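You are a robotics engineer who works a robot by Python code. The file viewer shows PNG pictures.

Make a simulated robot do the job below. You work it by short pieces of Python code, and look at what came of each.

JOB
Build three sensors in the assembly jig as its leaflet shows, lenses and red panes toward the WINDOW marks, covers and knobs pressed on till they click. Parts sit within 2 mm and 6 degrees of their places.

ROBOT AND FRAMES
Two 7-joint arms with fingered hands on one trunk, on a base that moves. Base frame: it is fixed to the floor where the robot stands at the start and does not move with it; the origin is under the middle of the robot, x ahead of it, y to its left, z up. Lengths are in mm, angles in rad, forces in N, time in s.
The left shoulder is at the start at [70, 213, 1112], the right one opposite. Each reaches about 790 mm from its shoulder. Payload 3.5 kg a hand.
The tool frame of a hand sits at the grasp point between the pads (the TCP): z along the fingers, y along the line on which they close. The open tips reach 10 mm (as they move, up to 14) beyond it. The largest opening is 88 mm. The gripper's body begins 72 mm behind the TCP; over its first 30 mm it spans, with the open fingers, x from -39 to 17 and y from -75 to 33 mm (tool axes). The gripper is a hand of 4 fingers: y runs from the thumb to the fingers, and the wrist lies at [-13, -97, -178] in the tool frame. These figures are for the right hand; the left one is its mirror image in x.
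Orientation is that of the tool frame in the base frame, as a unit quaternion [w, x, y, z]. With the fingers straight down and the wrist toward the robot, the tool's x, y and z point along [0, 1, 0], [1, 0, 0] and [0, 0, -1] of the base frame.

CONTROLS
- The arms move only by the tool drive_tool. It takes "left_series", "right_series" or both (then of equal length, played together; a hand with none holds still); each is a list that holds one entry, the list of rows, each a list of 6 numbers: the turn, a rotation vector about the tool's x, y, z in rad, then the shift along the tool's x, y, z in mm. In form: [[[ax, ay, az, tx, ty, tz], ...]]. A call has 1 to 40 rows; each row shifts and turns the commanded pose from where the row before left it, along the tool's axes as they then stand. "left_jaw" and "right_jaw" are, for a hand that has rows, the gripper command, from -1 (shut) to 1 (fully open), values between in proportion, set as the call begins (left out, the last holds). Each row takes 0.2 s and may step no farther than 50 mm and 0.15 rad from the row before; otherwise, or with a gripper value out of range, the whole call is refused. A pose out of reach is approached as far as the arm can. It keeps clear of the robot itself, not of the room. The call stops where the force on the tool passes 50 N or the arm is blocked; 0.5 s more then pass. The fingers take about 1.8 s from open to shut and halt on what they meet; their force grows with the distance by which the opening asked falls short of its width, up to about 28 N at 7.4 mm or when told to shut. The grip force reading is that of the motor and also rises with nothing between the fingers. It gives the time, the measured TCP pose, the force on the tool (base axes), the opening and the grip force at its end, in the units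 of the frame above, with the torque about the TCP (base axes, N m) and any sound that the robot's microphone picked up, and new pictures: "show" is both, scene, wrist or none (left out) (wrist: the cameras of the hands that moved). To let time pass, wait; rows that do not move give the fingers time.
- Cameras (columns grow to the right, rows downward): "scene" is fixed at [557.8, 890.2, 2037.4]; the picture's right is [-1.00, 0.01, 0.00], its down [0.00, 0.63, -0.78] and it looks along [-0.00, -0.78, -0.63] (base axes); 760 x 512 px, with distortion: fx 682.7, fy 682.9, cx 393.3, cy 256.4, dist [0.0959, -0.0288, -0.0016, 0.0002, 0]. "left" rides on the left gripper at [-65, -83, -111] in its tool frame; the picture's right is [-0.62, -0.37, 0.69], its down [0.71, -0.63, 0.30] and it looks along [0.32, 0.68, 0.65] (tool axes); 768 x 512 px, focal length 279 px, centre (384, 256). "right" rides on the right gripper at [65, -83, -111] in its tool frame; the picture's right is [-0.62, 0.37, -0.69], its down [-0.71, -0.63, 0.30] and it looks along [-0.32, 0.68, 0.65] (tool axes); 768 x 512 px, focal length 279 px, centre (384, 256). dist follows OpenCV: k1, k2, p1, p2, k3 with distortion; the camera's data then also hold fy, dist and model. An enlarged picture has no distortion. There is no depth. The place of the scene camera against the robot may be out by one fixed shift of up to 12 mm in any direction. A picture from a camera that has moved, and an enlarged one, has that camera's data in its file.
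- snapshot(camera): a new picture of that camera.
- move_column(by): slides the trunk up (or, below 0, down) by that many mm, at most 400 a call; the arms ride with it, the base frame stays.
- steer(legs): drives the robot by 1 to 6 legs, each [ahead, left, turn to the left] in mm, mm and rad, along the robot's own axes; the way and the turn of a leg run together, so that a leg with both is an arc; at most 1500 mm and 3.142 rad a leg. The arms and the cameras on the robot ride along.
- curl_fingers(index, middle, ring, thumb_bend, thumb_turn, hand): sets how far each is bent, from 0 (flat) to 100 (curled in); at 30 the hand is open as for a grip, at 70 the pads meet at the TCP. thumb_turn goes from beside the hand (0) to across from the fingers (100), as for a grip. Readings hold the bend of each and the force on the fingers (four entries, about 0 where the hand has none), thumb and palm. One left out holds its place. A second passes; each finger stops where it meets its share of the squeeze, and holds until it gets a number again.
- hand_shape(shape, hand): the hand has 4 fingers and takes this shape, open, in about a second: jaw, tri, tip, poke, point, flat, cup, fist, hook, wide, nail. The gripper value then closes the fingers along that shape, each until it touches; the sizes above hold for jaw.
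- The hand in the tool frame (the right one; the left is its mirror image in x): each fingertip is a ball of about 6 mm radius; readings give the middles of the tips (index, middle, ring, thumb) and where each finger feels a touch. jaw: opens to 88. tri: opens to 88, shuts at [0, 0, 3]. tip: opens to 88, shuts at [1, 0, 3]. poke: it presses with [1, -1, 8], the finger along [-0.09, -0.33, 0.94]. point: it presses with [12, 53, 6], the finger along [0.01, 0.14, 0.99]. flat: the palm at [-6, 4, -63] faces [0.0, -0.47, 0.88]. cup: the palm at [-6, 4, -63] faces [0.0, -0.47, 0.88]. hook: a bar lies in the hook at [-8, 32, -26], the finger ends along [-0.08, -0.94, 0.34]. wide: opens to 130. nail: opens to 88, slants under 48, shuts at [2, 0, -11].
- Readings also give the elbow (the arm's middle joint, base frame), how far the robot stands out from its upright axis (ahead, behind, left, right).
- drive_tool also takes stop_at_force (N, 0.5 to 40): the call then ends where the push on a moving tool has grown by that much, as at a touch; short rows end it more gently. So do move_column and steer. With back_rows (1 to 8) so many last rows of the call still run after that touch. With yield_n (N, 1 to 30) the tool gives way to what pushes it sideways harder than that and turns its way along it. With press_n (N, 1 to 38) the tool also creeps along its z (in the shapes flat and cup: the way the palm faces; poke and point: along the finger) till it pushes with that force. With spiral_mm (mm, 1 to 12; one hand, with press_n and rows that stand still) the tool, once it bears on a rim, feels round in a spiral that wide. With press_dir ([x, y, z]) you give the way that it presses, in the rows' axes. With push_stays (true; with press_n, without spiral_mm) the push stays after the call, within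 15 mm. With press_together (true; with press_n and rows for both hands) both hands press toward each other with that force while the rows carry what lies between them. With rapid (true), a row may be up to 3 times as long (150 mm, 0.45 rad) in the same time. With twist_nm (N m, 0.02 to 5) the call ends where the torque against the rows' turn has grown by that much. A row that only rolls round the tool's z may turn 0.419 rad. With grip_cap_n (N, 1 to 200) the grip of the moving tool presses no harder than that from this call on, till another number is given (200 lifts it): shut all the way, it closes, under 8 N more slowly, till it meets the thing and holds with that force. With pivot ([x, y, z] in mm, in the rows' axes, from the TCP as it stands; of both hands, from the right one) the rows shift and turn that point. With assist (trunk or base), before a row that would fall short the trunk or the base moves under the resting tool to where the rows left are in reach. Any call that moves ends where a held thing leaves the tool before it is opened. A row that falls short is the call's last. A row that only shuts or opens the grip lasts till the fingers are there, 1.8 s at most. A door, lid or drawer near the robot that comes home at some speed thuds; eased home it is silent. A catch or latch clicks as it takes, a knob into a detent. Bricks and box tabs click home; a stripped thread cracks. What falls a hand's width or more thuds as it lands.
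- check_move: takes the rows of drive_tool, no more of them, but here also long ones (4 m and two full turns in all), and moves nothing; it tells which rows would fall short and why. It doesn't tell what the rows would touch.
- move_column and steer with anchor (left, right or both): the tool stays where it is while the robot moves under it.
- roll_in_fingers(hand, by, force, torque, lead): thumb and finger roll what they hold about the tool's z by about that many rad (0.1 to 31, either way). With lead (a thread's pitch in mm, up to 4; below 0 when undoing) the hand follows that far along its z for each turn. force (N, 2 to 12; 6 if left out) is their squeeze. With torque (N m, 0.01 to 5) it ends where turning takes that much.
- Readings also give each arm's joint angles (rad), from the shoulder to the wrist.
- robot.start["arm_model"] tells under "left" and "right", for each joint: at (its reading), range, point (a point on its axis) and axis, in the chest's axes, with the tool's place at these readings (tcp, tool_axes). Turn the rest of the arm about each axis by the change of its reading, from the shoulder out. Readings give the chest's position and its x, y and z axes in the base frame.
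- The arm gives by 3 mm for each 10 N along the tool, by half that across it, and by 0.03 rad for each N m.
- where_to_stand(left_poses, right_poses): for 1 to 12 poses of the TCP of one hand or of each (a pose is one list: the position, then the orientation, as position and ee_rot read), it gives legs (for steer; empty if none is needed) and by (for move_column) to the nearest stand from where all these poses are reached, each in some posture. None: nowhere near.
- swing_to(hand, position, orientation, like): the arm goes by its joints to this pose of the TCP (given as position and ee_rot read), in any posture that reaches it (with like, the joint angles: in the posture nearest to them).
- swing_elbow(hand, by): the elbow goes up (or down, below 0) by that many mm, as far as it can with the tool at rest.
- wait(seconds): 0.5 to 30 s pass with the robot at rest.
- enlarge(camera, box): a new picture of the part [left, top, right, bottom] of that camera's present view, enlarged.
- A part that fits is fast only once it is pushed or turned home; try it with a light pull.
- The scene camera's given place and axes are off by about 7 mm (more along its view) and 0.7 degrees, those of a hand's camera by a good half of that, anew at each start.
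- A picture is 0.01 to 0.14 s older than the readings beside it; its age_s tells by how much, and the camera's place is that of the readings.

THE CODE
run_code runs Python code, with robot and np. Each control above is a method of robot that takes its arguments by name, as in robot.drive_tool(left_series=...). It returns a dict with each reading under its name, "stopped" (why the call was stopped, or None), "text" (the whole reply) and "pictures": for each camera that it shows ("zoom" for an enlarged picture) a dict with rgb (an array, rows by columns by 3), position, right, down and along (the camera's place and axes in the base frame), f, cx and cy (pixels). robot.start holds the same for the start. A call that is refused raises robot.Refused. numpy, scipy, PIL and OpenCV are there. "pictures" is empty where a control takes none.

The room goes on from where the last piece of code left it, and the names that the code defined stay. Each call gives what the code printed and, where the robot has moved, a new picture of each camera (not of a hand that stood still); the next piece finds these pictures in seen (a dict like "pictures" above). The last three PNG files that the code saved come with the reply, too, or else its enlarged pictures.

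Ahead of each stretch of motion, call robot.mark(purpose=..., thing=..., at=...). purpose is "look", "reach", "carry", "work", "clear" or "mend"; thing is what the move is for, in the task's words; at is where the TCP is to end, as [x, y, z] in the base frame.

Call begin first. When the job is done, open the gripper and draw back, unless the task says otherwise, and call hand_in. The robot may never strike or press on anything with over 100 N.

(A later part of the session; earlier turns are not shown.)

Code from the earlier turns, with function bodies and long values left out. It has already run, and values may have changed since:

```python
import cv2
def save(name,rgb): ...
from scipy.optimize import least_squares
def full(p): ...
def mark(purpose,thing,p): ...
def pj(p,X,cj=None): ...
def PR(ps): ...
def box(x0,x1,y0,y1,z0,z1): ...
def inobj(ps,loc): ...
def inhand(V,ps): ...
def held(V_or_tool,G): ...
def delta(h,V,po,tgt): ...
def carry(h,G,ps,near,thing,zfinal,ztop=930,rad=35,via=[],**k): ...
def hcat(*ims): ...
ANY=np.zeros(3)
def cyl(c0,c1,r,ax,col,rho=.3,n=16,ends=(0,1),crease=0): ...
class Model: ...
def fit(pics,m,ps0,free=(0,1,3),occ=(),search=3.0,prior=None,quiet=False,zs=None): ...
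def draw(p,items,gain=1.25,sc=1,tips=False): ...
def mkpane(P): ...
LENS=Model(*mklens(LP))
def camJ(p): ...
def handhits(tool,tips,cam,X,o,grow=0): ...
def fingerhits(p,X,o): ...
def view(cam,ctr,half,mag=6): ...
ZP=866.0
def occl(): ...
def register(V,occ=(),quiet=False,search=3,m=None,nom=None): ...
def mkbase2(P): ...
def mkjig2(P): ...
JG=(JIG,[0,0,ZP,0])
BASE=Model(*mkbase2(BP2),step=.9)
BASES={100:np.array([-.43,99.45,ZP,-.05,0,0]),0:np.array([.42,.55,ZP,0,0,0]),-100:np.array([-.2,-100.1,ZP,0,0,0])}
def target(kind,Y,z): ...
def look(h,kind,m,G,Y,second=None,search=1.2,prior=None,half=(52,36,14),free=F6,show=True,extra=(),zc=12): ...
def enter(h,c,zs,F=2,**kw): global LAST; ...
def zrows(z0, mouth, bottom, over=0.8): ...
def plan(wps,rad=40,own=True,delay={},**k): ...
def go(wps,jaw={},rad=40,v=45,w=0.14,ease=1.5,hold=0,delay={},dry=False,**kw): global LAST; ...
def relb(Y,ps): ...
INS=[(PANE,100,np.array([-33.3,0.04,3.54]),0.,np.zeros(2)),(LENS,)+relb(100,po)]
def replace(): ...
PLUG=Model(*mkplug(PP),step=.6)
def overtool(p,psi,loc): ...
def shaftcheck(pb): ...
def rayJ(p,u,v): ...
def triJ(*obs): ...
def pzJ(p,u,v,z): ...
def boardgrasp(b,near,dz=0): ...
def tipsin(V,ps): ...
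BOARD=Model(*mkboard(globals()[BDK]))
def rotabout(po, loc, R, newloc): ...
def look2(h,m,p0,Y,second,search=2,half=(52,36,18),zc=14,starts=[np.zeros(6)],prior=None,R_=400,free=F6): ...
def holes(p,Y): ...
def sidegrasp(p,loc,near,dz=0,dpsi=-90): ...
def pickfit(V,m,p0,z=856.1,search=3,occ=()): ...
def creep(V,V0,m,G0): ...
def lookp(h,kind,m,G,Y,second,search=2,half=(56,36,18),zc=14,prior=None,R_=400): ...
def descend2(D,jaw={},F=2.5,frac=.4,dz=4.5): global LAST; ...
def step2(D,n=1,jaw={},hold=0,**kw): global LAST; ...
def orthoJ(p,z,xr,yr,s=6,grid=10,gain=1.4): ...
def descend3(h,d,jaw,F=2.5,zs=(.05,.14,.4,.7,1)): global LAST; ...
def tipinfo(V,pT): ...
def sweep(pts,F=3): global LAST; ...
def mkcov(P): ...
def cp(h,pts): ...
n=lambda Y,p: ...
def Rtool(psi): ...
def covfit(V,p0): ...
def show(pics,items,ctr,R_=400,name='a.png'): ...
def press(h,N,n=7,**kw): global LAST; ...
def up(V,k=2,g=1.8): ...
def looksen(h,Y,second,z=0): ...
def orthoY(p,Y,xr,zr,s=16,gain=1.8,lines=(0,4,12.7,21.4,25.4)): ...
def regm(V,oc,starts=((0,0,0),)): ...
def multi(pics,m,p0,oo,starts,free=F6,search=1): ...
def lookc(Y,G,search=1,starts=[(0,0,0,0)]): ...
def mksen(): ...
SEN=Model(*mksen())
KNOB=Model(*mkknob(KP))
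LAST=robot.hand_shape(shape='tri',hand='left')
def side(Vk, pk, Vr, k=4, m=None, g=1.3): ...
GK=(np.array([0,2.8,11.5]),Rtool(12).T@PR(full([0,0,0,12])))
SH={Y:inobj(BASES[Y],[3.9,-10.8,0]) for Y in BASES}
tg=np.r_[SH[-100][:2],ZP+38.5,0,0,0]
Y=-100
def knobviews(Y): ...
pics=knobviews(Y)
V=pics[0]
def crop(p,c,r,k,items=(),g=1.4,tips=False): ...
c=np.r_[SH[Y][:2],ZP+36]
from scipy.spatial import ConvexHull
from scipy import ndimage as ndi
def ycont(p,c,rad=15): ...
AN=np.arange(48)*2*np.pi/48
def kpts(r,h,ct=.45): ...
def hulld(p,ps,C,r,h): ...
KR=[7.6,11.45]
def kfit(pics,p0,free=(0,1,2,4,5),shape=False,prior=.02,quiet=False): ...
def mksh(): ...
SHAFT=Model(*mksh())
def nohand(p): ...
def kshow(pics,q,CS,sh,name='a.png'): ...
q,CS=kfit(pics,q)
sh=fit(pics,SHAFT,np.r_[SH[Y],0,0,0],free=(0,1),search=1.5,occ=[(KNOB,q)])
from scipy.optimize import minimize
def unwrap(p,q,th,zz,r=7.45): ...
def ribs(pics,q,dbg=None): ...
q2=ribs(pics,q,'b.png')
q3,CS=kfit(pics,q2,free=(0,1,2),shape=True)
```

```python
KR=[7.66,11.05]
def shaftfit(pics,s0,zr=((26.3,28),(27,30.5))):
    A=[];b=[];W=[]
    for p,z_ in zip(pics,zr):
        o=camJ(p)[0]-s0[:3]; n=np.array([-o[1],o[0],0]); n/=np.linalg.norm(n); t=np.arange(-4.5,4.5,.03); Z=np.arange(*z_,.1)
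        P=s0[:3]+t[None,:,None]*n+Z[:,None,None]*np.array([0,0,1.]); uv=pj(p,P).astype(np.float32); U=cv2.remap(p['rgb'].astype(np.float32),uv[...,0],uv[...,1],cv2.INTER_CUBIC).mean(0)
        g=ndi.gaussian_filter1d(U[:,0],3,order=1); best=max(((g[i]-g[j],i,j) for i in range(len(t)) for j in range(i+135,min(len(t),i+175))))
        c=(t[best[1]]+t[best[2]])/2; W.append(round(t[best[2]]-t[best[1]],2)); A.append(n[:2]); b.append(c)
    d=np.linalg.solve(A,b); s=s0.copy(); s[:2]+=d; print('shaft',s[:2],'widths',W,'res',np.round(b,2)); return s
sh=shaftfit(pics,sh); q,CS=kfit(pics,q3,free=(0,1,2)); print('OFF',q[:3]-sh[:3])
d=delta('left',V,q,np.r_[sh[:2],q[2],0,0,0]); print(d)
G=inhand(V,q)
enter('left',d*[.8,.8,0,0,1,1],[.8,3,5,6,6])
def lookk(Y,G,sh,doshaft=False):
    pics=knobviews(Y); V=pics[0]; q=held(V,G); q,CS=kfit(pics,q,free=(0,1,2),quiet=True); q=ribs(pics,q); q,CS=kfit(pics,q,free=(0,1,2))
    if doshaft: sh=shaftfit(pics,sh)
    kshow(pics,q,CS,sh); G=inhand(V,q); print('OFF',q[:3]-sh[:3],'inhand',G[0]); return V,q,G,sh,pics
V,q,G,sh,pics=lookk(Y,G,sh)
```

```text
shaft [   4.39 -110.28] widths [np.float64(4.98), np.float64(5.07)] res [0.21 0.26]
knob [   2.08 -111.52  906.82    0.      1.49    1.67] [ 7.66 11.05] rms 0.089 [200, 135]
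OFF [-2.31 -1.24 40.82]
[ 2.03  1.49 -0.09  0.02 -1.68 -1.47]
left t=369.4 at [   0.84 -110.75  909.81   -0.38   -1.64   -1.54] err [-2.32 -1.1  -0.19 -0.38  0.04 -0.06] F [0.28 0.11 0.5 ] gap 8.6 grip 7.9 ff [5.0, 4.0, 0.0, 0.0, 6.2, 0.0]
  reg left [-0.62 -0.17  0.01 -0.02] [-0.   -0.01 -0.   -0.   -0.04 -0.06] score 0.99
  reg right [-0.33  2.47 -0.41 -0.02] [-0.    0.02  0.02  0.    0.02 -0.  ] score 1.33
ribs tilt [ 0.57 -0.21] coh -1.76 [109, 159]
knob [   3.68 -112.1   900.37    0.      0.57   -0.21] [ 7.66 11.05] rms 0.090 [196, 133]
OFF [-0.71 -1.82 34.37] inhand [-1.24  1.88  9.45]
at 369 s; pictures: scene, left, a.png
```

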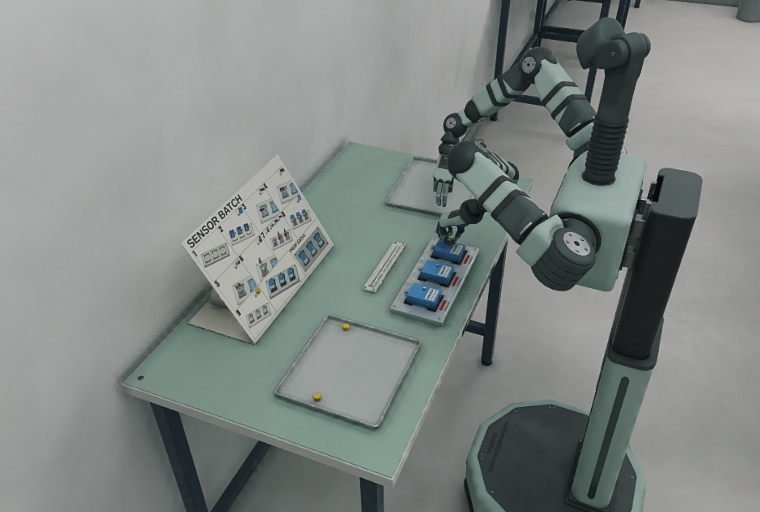

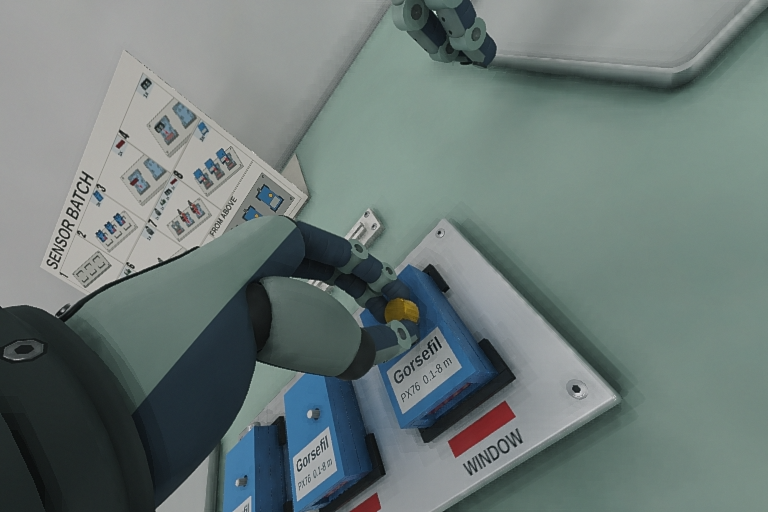

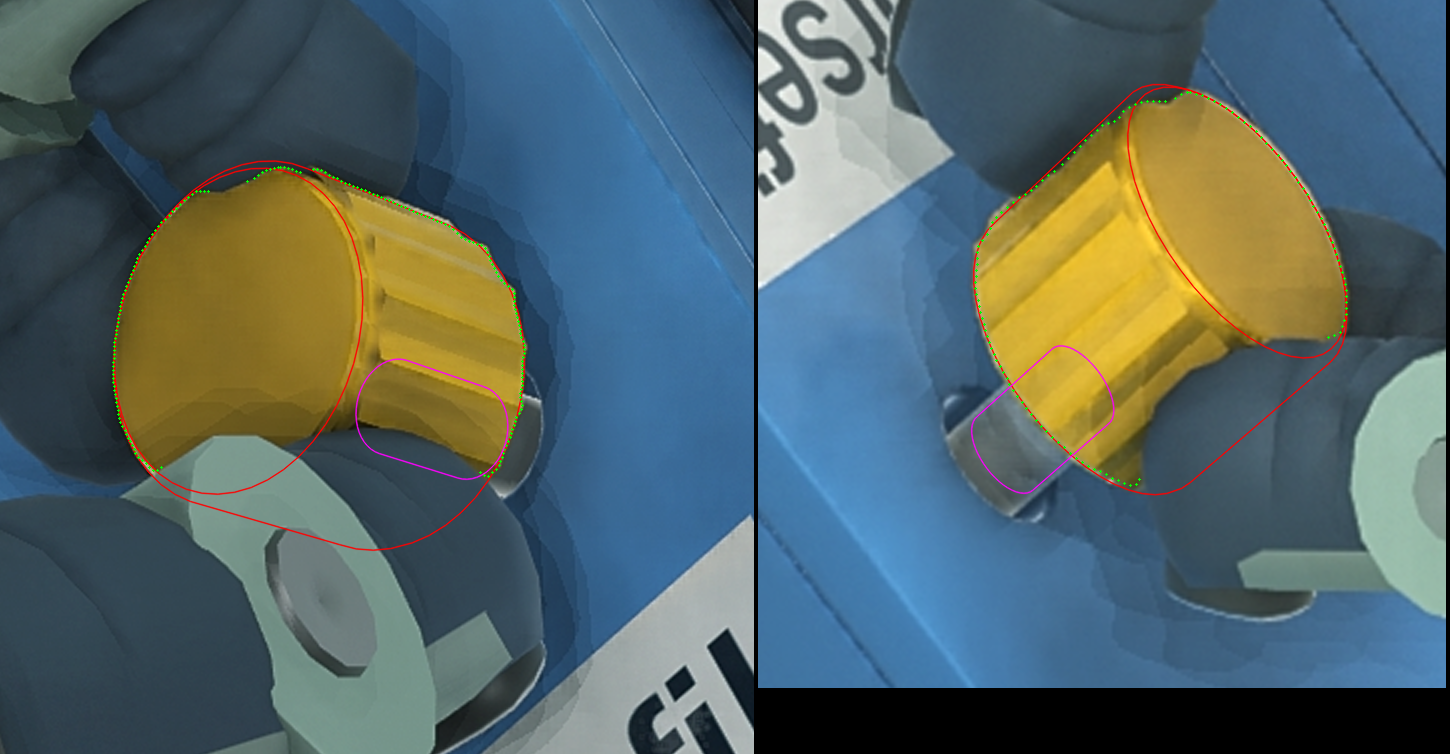

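```python
enter('left',[.5,1.5,0],[0,.6,.8,.8])
V,q,G,sh,pics=lookk(Y,G,sh)
```

```text
left t=370.4 at [   2.2  -108.51  910.23   -0.39   -1.62   -1.5 ] err [-1.45 -0.36  1.03 -0.39  0.05 -0.02] F [ 0.1 -0.5 -0.7] gap 9.5 grip 8.5 ff [6.1, 4.3, 0.0, 0.0, 6.6, 0.0]
  reg left [-0.08  0.35  1.08 -0.03] [ 0.    0.    0.03 -0.   -0.01 -0.07] score 1.02
  reg right [-0.29  2.57 -0.35 -0.02] [ 0.    0.05  0.02 -0.    0.02 -0.01] score 1.35
ribs tilt [-0.9  -0.95] coh -1.74 [114, 163]
knob [   4.5  -110.29  899.91    0.     -0.9    -0.95] [ 7.66 11.05] rms 0.089 [199, 130]
OFF [ 0.11 -0.01 33.91] inhand [-1.17  1.88  9.29]
at 370 s; pictures: scene, a.png
```

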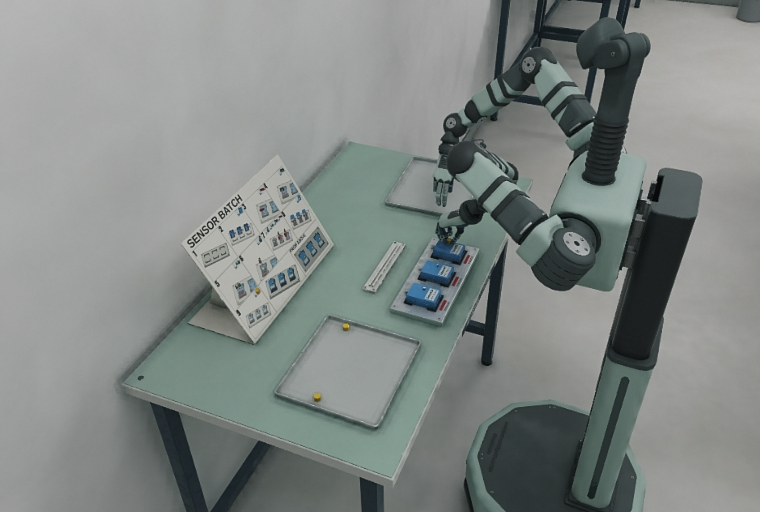

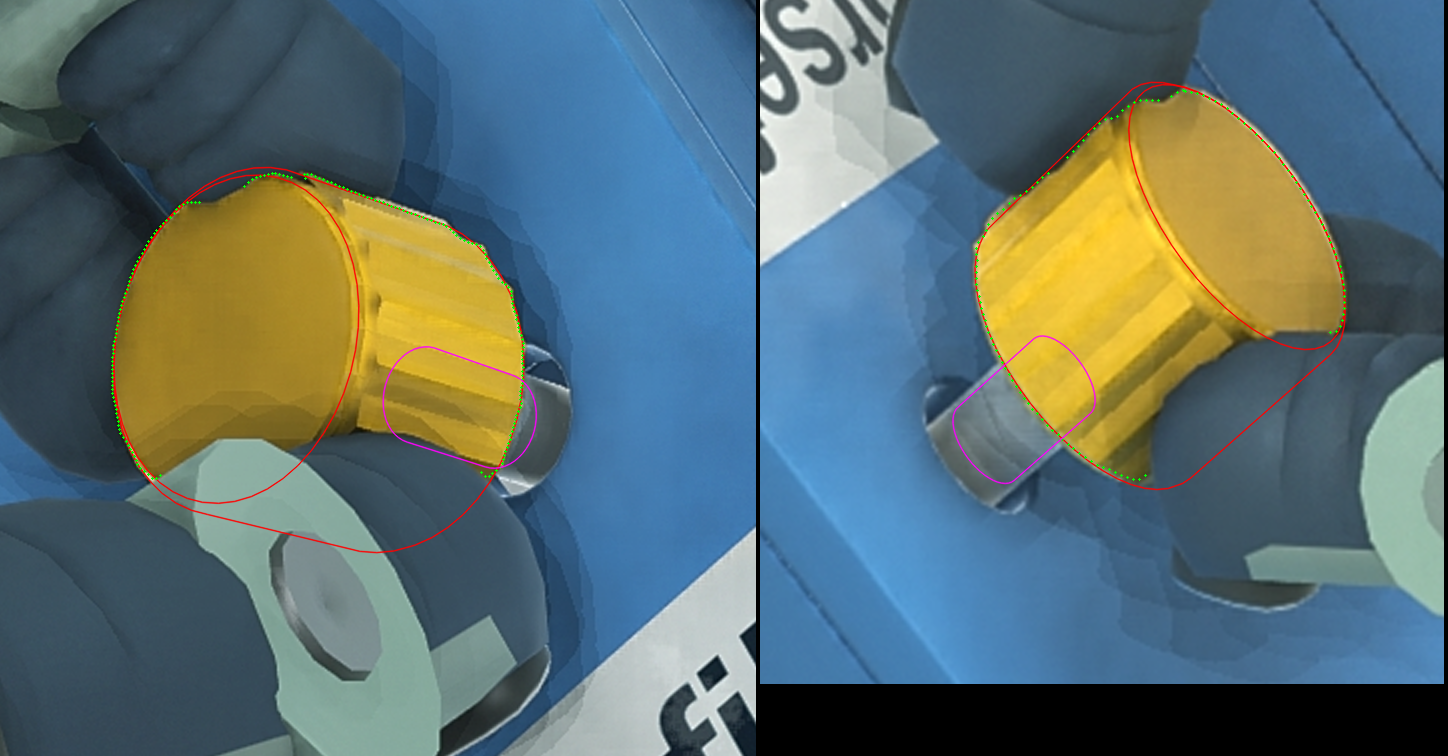

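```python
mark('work','knob',np.r_[sh[:2],ZP+36])
enter('left',[0,0,0],[.7,1.4,2.1,2.8,3.6,4.5,5.4,6.3,7.1],F=2.5)
print(LAST['left_fingertips'],LAST.get('left_touch'))
V,q,G,sh,pics=lookk(Y,G,sh)
```

```text
left t=372.5 at [   2.2  -110.11  903.34   -0.32   -1.68   -1.48] err [-1.46 -1.96  1.24 -0.32 -0.01 -0.  ] F [ 0.58 -0.63  1.5 ] gap 9.6 grip 8.5 ff [6.4, 4.4, 0.1, 0.0, 6.5, 0.0]
heard: snap
[[-6.4, 10.9, 3.6], [6.6, 9.7, 3.0], [21.4, -2.8, -56.3], [0.1, -10.3, 2.4]] [[-5.0, 8.3, 2.4], [4.1, 6.9, 3.3], None, [-0.2, -6.3, 2.3]]
  reg left [ 0.06 -1.08  0.69  0.03] [ 0.02  0.01  0.07 -0.    0.02 -0.11] score 0.96
  reg right [-0.27  2.49 -0.37 -0.02] [ 0.01  0.03  0.03 -0.    0.03 -0.01] score 1.33
ribs tilt [-1.15 -0.6 ] coh -1.66 [109, 164]
knob [   4.29 -110.44  893.82    0.     -1.15   -0.6 ] [ 7.66 11.05] rms 0.092 [206, 129]
OFF [-0.1  -0.16 27.82] inhand [-1.17  1.93  8.89]
at 372 s; pictures: scene, left, a.png
```

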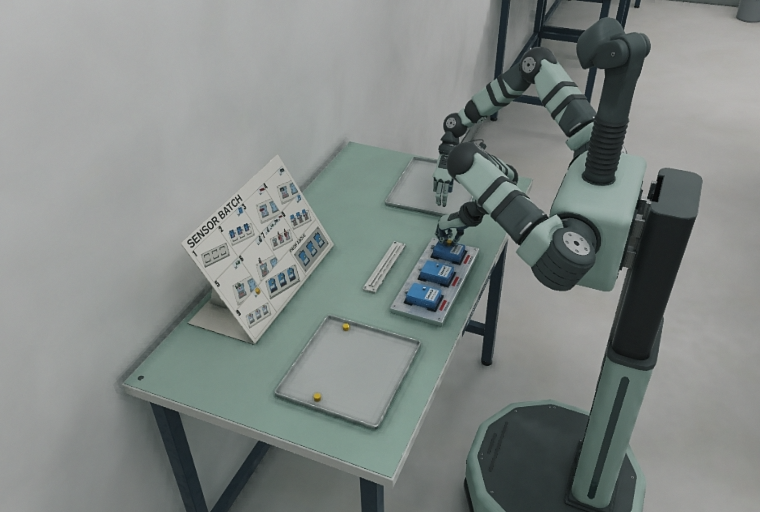

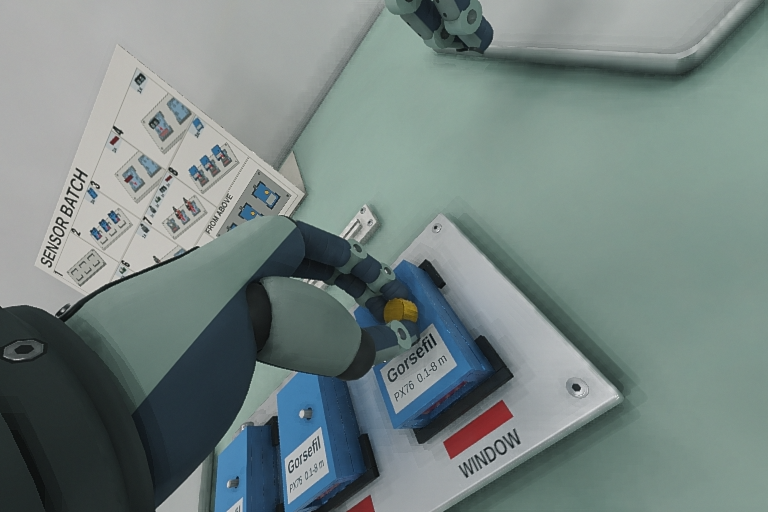

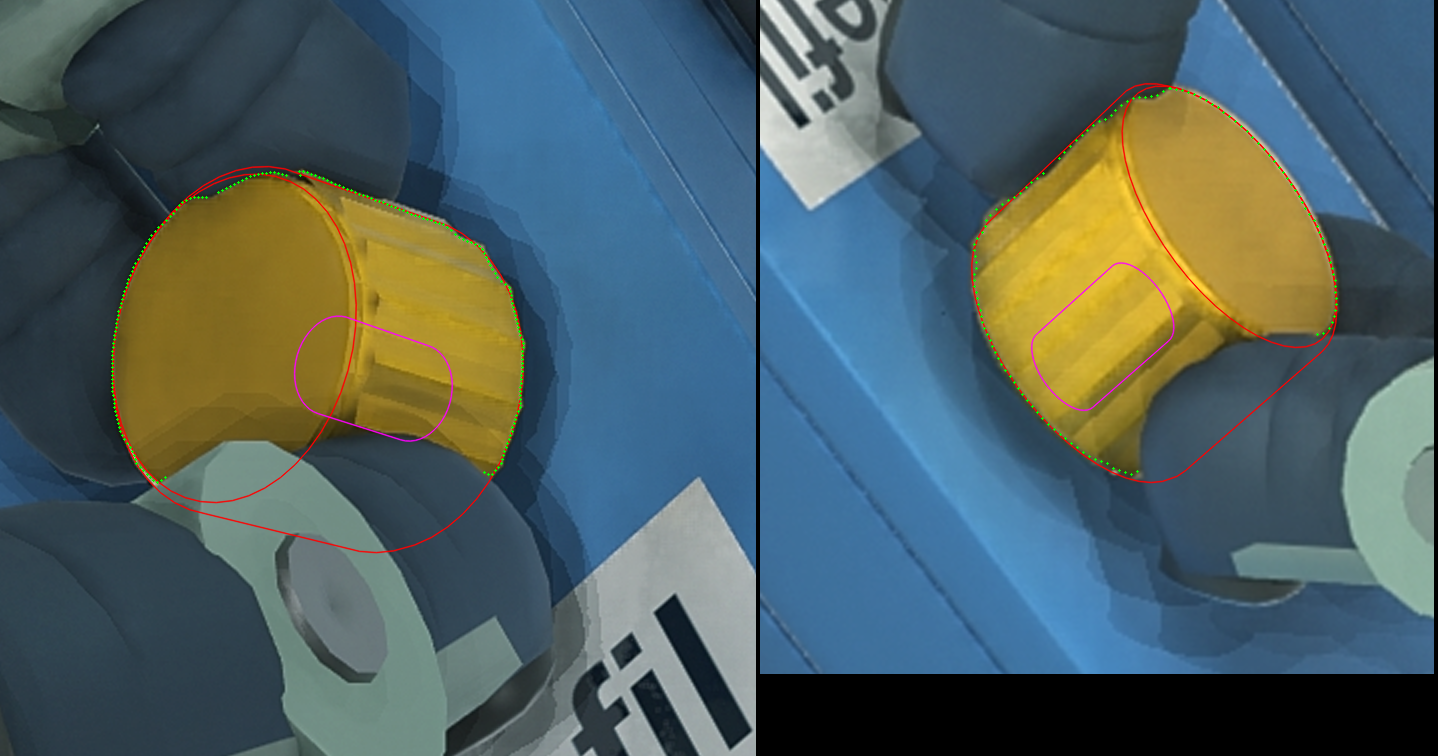

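```python
r=press('left',7,n=5,grip_cap_n=13)
V,q,G,sh,pics=lookk(Y,G,sh)
```

```text
left t=373.6 at [   1.98 -109.81  902.38   -0.4    -1.59   -1.68] err [-1.67 -1.66  0.28 -0.4   0.09 -0.2 ] F [-0.88  0.29  7.  ] gap 9.1 grip 13.1 ff [7.1, 4.4, 0.0, 0.1, 14.6, 0.0]
  mean [-0.69, 0.73, 5.29] [[-7.0, 9.9, 2.2], [8.0, 8.3, 3.1], [21.4, -2.8, -56.3], [-0.3, -8.7, 2.3]] [[-6.6, 7.9, 2.2], [4.6, 5.6, 4.1], None, [-1.1, -7.6, 4.6]]
  reg left [-0.3  -0.46  0.76 -0.02] [-0.   -0.06 -0.07 -0.02 -0.13 -0.02] score 1.01
  reg right [-0.72  2.57 -0.23 -0.01] [ 0.02  0.04  0.03 -0.01  0.03  0.04] score 1.33
ribs tilt [ 0.45 -0.27] coh -1.56 [103, 147]
knob [   4.75 -110.33  893.05    0.      0.45   -0.27] [ 7.66 11.05] rms 0.092 [200, 112]
OFF [ 0.36 -0.05 27.05] inhand [-0.73  2.15  8.47]
at 374 s; pictures: scene, a.png
```

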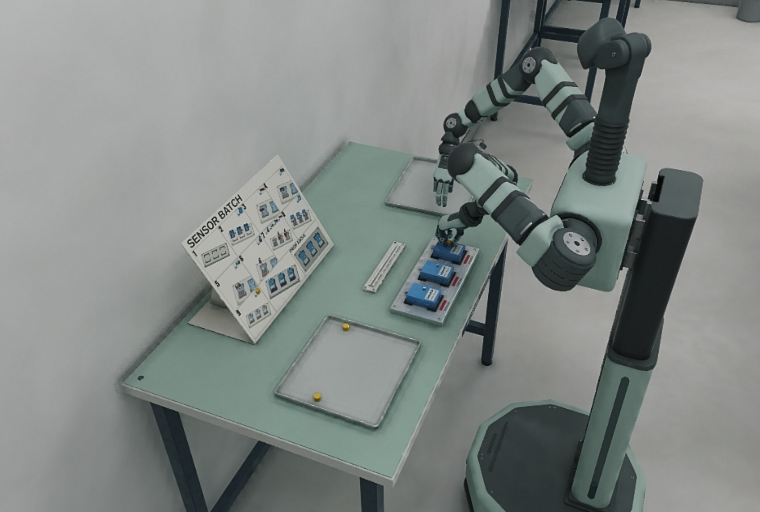

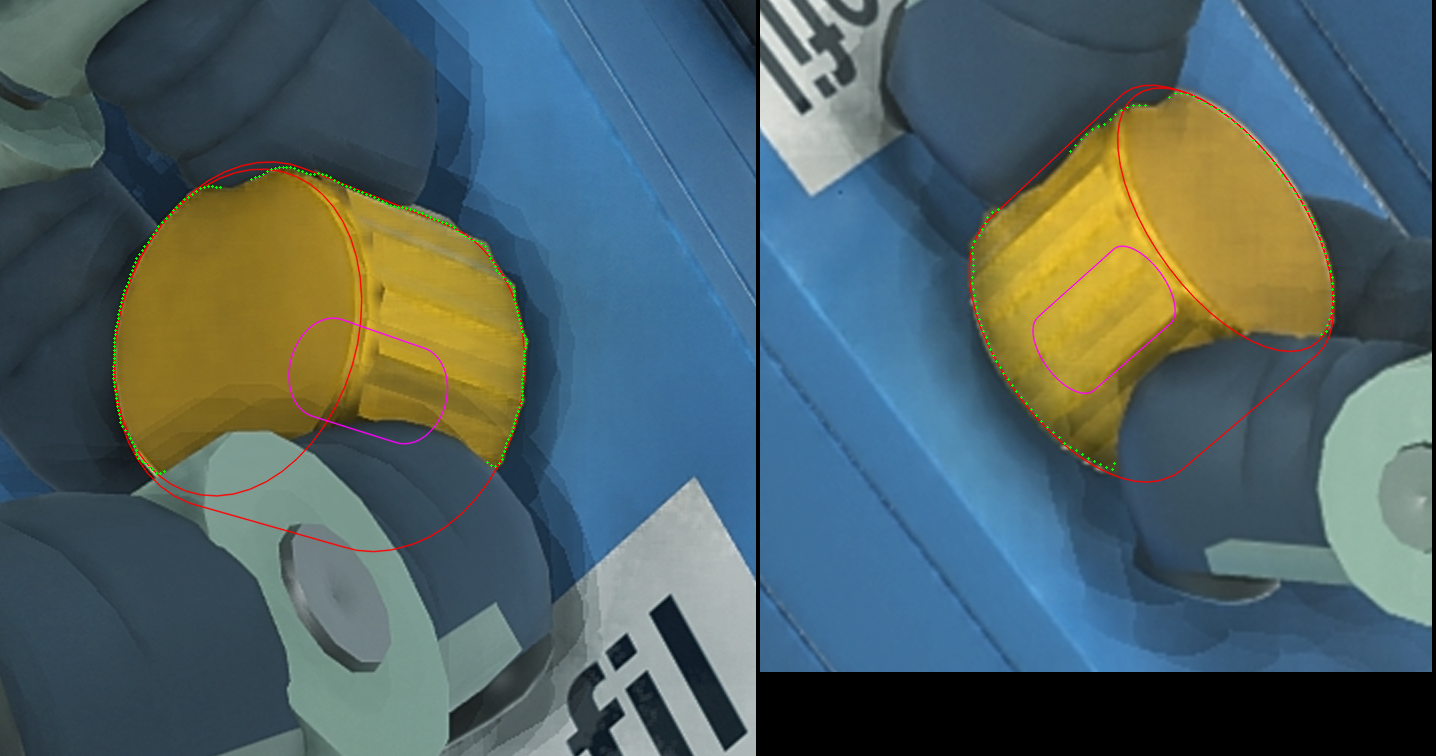

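```python
mark('work','knob',np.r_[sh[:2],ZP+38])
r=enter('left',[0,0,0],[-2,-4,-5.3,-6.3,-6.3],F=20)
V,q,G,sh,pics=lookk(Y,G,sh)
def senfit(pics,Y,q):
    oo=[JG,(KNOB,q)]+[(SEN,b) for y,b in BASES.items() if y!=Y]
    ps=multi(pics,SEN,BASES[Y],oo,[(0,0,z,0,tx,ty) for z,tx,ty in((0,0,0),(1,-2,0),(2,0,0),(1,0,-1.5),(1,0,1.5),(2,-3,0))],search=1)
    print('knob in sensor',PR(ps).T@(q[:3]-ps[:3])); return ps
ps=senfit(pics,Y,q); show(pics,[(SEN,ps)],ps+[0,0,14,0,0,0],560,name='b.png')
```

```text
left t=374.8 at [   2.34 -108.42  904.83   -0.27   -1.6    -1.56] err [-1.31 -0.27 -3.57 -0.27  0.08 -0.08] F [ 0.28 -0.42  0.8 ] gap 9.4 grip 13.4 ff [7.2, 3.8, 0.0, 0.1, 10.0, 0.0]
  reg left [ 0.01  0.43 -0.77  0.1 ] [ 0.01 -0.03 -0.   -0.01 -0.05 -0.04] score 1.03
  reg right [-0.74  2.48 -0.3  -0.01] [ 0.02  0.05  0.03 -0.01  0.04  0.03] score 1.32
ribs tilt [-1.73  0.23] coh -1.69 [111, 145]
knob [   4.57 -110.12  896.54    0.     -1.73    0.23] [ 7.66 11.05] rms 0.090 [196, 117]
OFF [ 0.18  0.16 30.54] inhand [-1.01  2.15  9.06]
[(np.float64(0.91), array([  0.36, -99.79, 866.02,  -0.43,  -0.32,   0.74])), (np.float64(0.91), array([  0.36, -99.79, 866.02,  -0.43,  -0.32,   0.75])), (np.float64(0.91), array([  0.37, -99.78, 866.02,  -0.43,  -0.32,   0.75]))]
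knob in sensor [  3.88 -10.47  30.51]
at 375 s; pictures: scene, left, a.png, b.png
```

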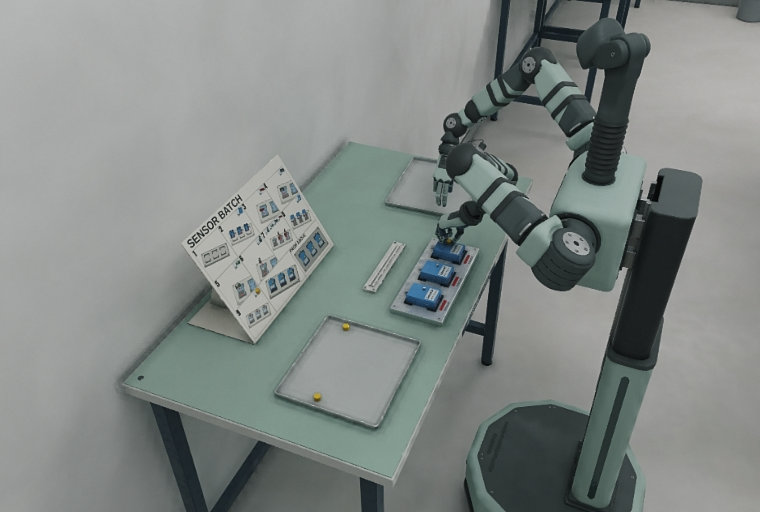

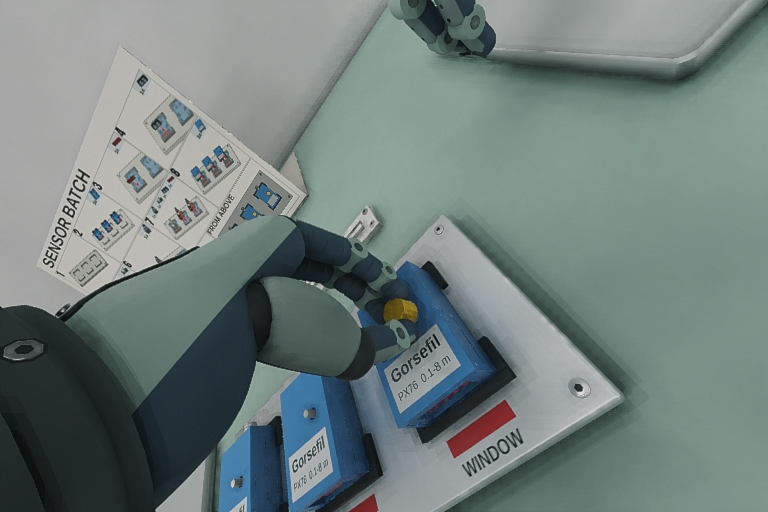

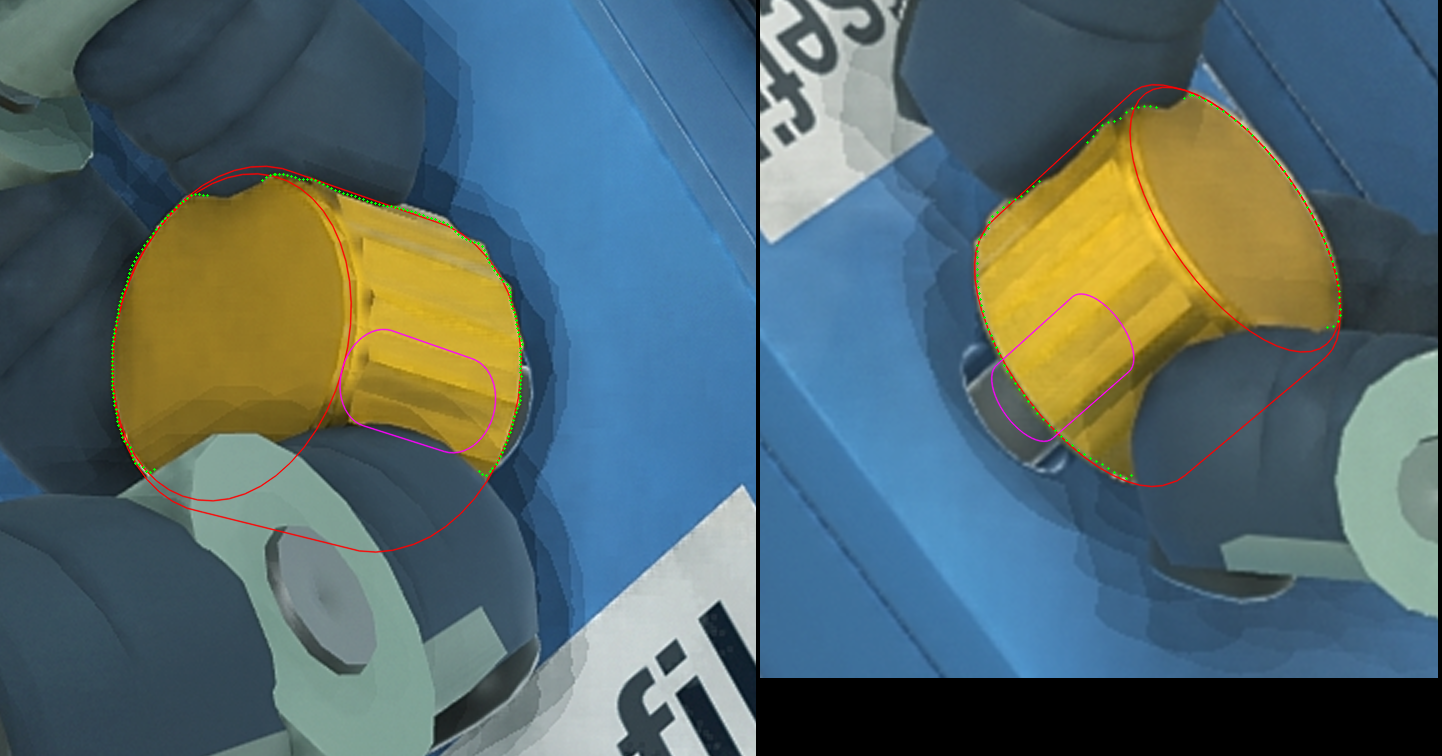

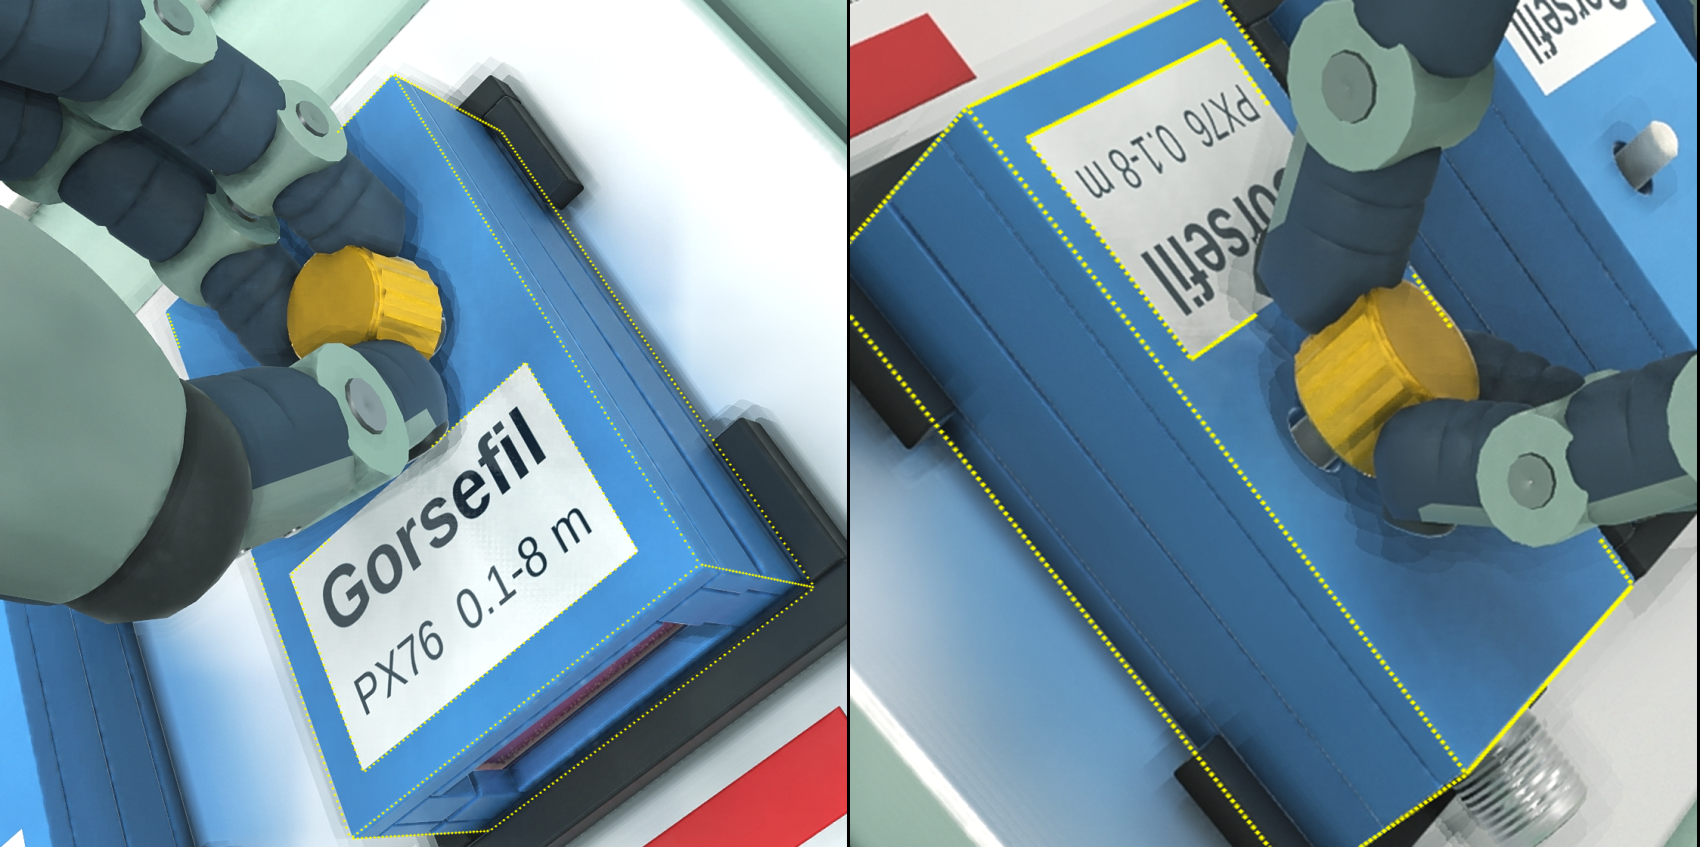

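```python
print([np.round(np.array(b),1).ravel().tolist() for b in BOARD.solids])
print([np.round(np.array(b),1).ravel().tolist() for b in BASE.solids])
print([(Y_,np.round(l,2),round(a,2),np.round(t,2)) for m,Y_,l,a,t in INS if m is BOARD])
print([np.round(np.array(b),1).ravel().tolist() for b in LENS.solids],[np.round(np.array(b),1).ravel().tolist() for b in PLUG.solids])
c=np.r_[sh[:2],ZP+26]
save('a.png',hcat(crop(pics[0],c,80,5,g=2.2),crop(pics[1],c,70,6,g=2.2)))
print([l for l in r['text'].split('\n') if 'force' in l or 'heard' in l or 'torque' in l])
```

```text
[[-11.9, -21.0, 0.0, 11.9, 21.0, 1.6], [-7.4, -3.0, 1.6, 8.6, 11.9, 13.6], [-3.2, -15.8, 1.6, 6.5, -6.1, 7.5], [-0.6, -11.8, 1.6, 3.9, -10.1, 28.2], [-0.1, -12.7, 1.6, 3.5, -9.2, 28.2], [0.8, -13.2, 1.6, 2.6, -8.7, 28.2]]
[[-38.0, -26.0, 0.0, 38.0, 26.0, 3.0], [-38.0, 23.0, 2.0, 38.0, 26.0, 12.7], [35.0, 6.6, 2.0, 38.0, 23.0, 12.7], [-38.0, 17.0, 2.0, -35.0, 23.0, 12.7], [29.8, 17.8, 2.0, 34.5, 22.5, 16.6], [-13.3, 18.7, 2.0, -10.5, 22.4, 16.6], [15.3, 5.1, 2.0, 18.2, 12.4, 10.8], [18.2, 9.4, 2.0, 35.0, 12.4, 10.8], [-31.3, 16.2, 2.0, -28.0, 22.5, 10.8], [-28.0, 19.1, 2.0, -13.4, 22.5, 10.8], [-13.4, 12.1, 2.0, -10.5, 20.0, 10.8], [-35.0, 20.2, 2.0, -31.3, 23.0, 10.8], [-6.5, 15.0, 2.0, -3.5, 18.0, 10.0], [-38.0, -26.0, 2.0, 38.0, -23.0, 12.7], [35.0, -23.0, 2.0, 38.0, -6.6, 12.7], [-38.0, -23.0, 2.0, -35.0, -17.0, 12.7], [29.8, -22.5, 2.0, 34.5, -17.8, 16.6], [-13.3, -22.4, 2.0, -10.5, -18.7, 16.6], [15.3, -12.4, 2.0, 18.2, -5.1, 10.8], [18.2, -12.4, 2.0, 35.0, -9.4, 10.8], [-31.3, -22.5, 2.0, -28.0, -16.2, 10.8], [-28.0, -22.5, 2.0, -13.4, -19.1, 10.8], [-13.4, -20.0, 2.0, -10.5, -12.1, 10.8], [-35.0, -23.0, 2.0, -31.3, -20.2, 10.8], [-6.5, -18.0, 2.0, -3.5, -15.0, 10.0], [-38.0, -17.0, 0.0, -35.0, 17.0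, 5.7], [35.0, -6.6, 0.0, 38.0, 6.6, 6.2]]
[(100, array([1.82, 0.36, 4.34]), np.float64(-0.14), array([0.4 , 1.15])), (0, array([1.9 , 0.44, 4.13]), np.float64(-0.22), array([ 0.09, -0.08])), (-100, array([2.17, 0.44, 4.1 ]), np.float64(0.26), array([ 0.06, -0.14]))]
[[-6.9, -19.0, 0.0, 6.9, 19.0, 17.0]] [[-7.9, -9.0, 0.0, 7.9, 9.0, 17.0], [6.9, -5.6, 6.8, 25.3, 5.6, 10.3], [6.9, -4.3, 4.2, 25.3, 4.3, 12.8], [6.9, -1.8, 2.9, 25.3, 1.8, 14.1]]
['left_wrist_force: [0.1, -0.5, 0.8]', 'left_ft_torque: [-0.02, -0.02, 0.01]', 'left_grip_force: 13.4', 'left_finger forces: [7.2, 3.8, 0.0, 0.1, 10.0, 0.0]', 'right_wrist_force: [-0.2, 0.9, 0.0]', 'right_ft_torque: [0.03, 0.01, -0.02]', 'right_grip_force: 0.0', 'right_finger forces: [0.0, 0.0, 0.1, 0.1, 0.0, 0.1]']
at 375 s; pictures: a.png
```

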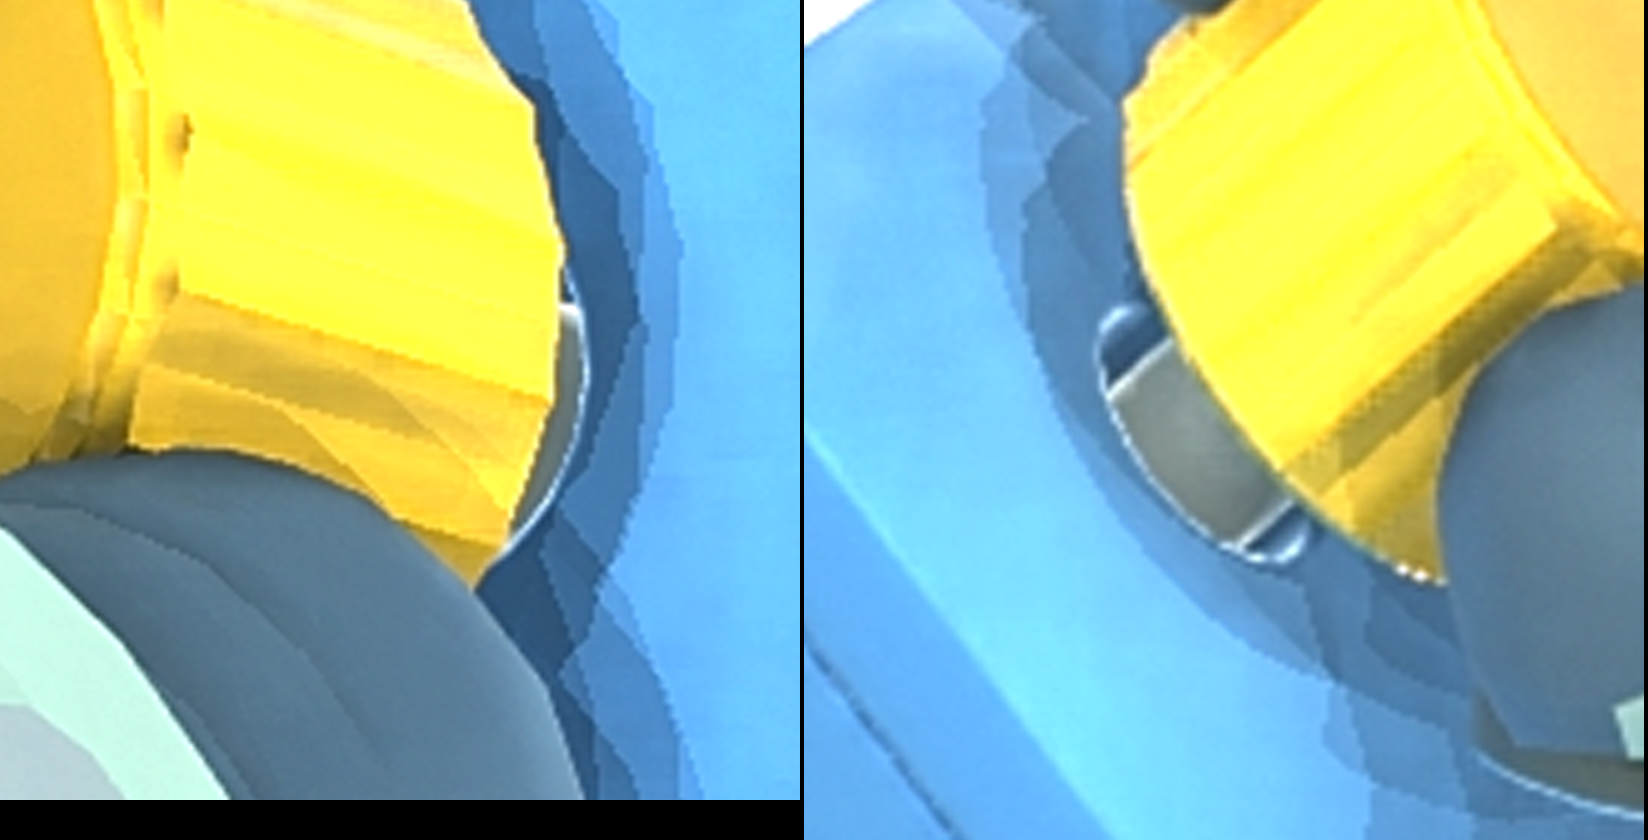

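```python
r=enter('left',[0,0,0],[-1,-1.8,-1.8,-1.8],F=6); print(r.get('left_mean force'))
V,q,G,sh,pics=lookk(Y,G,sh)
ps=senfit(pics,Y,q); show(pics,[(SEN,ps)],ps+[0,0,14,0,0,0],560,name='b.png')
```

```text
left t=376.6 at [   1.59 -108.17  904.86   -0.29   -1.56   -1.48] err [-2.06 -0.02 -5.34 -0.29  0.11 -0.01] F [-0.09 -0.04 -0.4 ] gap 8.6 grip 12.3 ff [7.3, 3.5, 0.0, 0.1, 10.1, 0.1]
[-0.1, -0.08, -0.72]
  reg left [-0.47  0.27 -1.84  0.04] [-0.02  0.02  0.01  0.02  0.03 -0.01] score 1.03
  reg right [-0.71  2.54 -0.29 -0.01] [ 0.01  0.07  0.04 -0.01  0.05  0.02] score 1.32
ribs tilt [-2.74  0.3 ] coh -1.69 [127, 140]
knob [   4.28 -109.91  897.62    0.     -2.74    0.3 ] [ 7.66 11.05] rms 0.088 [188, 115]
OFF [-0.11  0.37 31.62] inhand [-1.2   2.07  9.21]
[(np.float64(0.91), array([  0.39, -99.97, 866.07,  -0.72,  -0.31,   0.76])), (np.float64(0.91), array([  0.4 , -99.97, 866.07,  -0.72,  -0.33,   0.75])), (np.float64(0.91), array([  0.4 , -99.97, 866.07,  -0.73,  -0.31,   0.75]))]
knob in sensor [  3.6  -10.06  31.55]
at 377 s; pictures: scene, a.png, b.png
```

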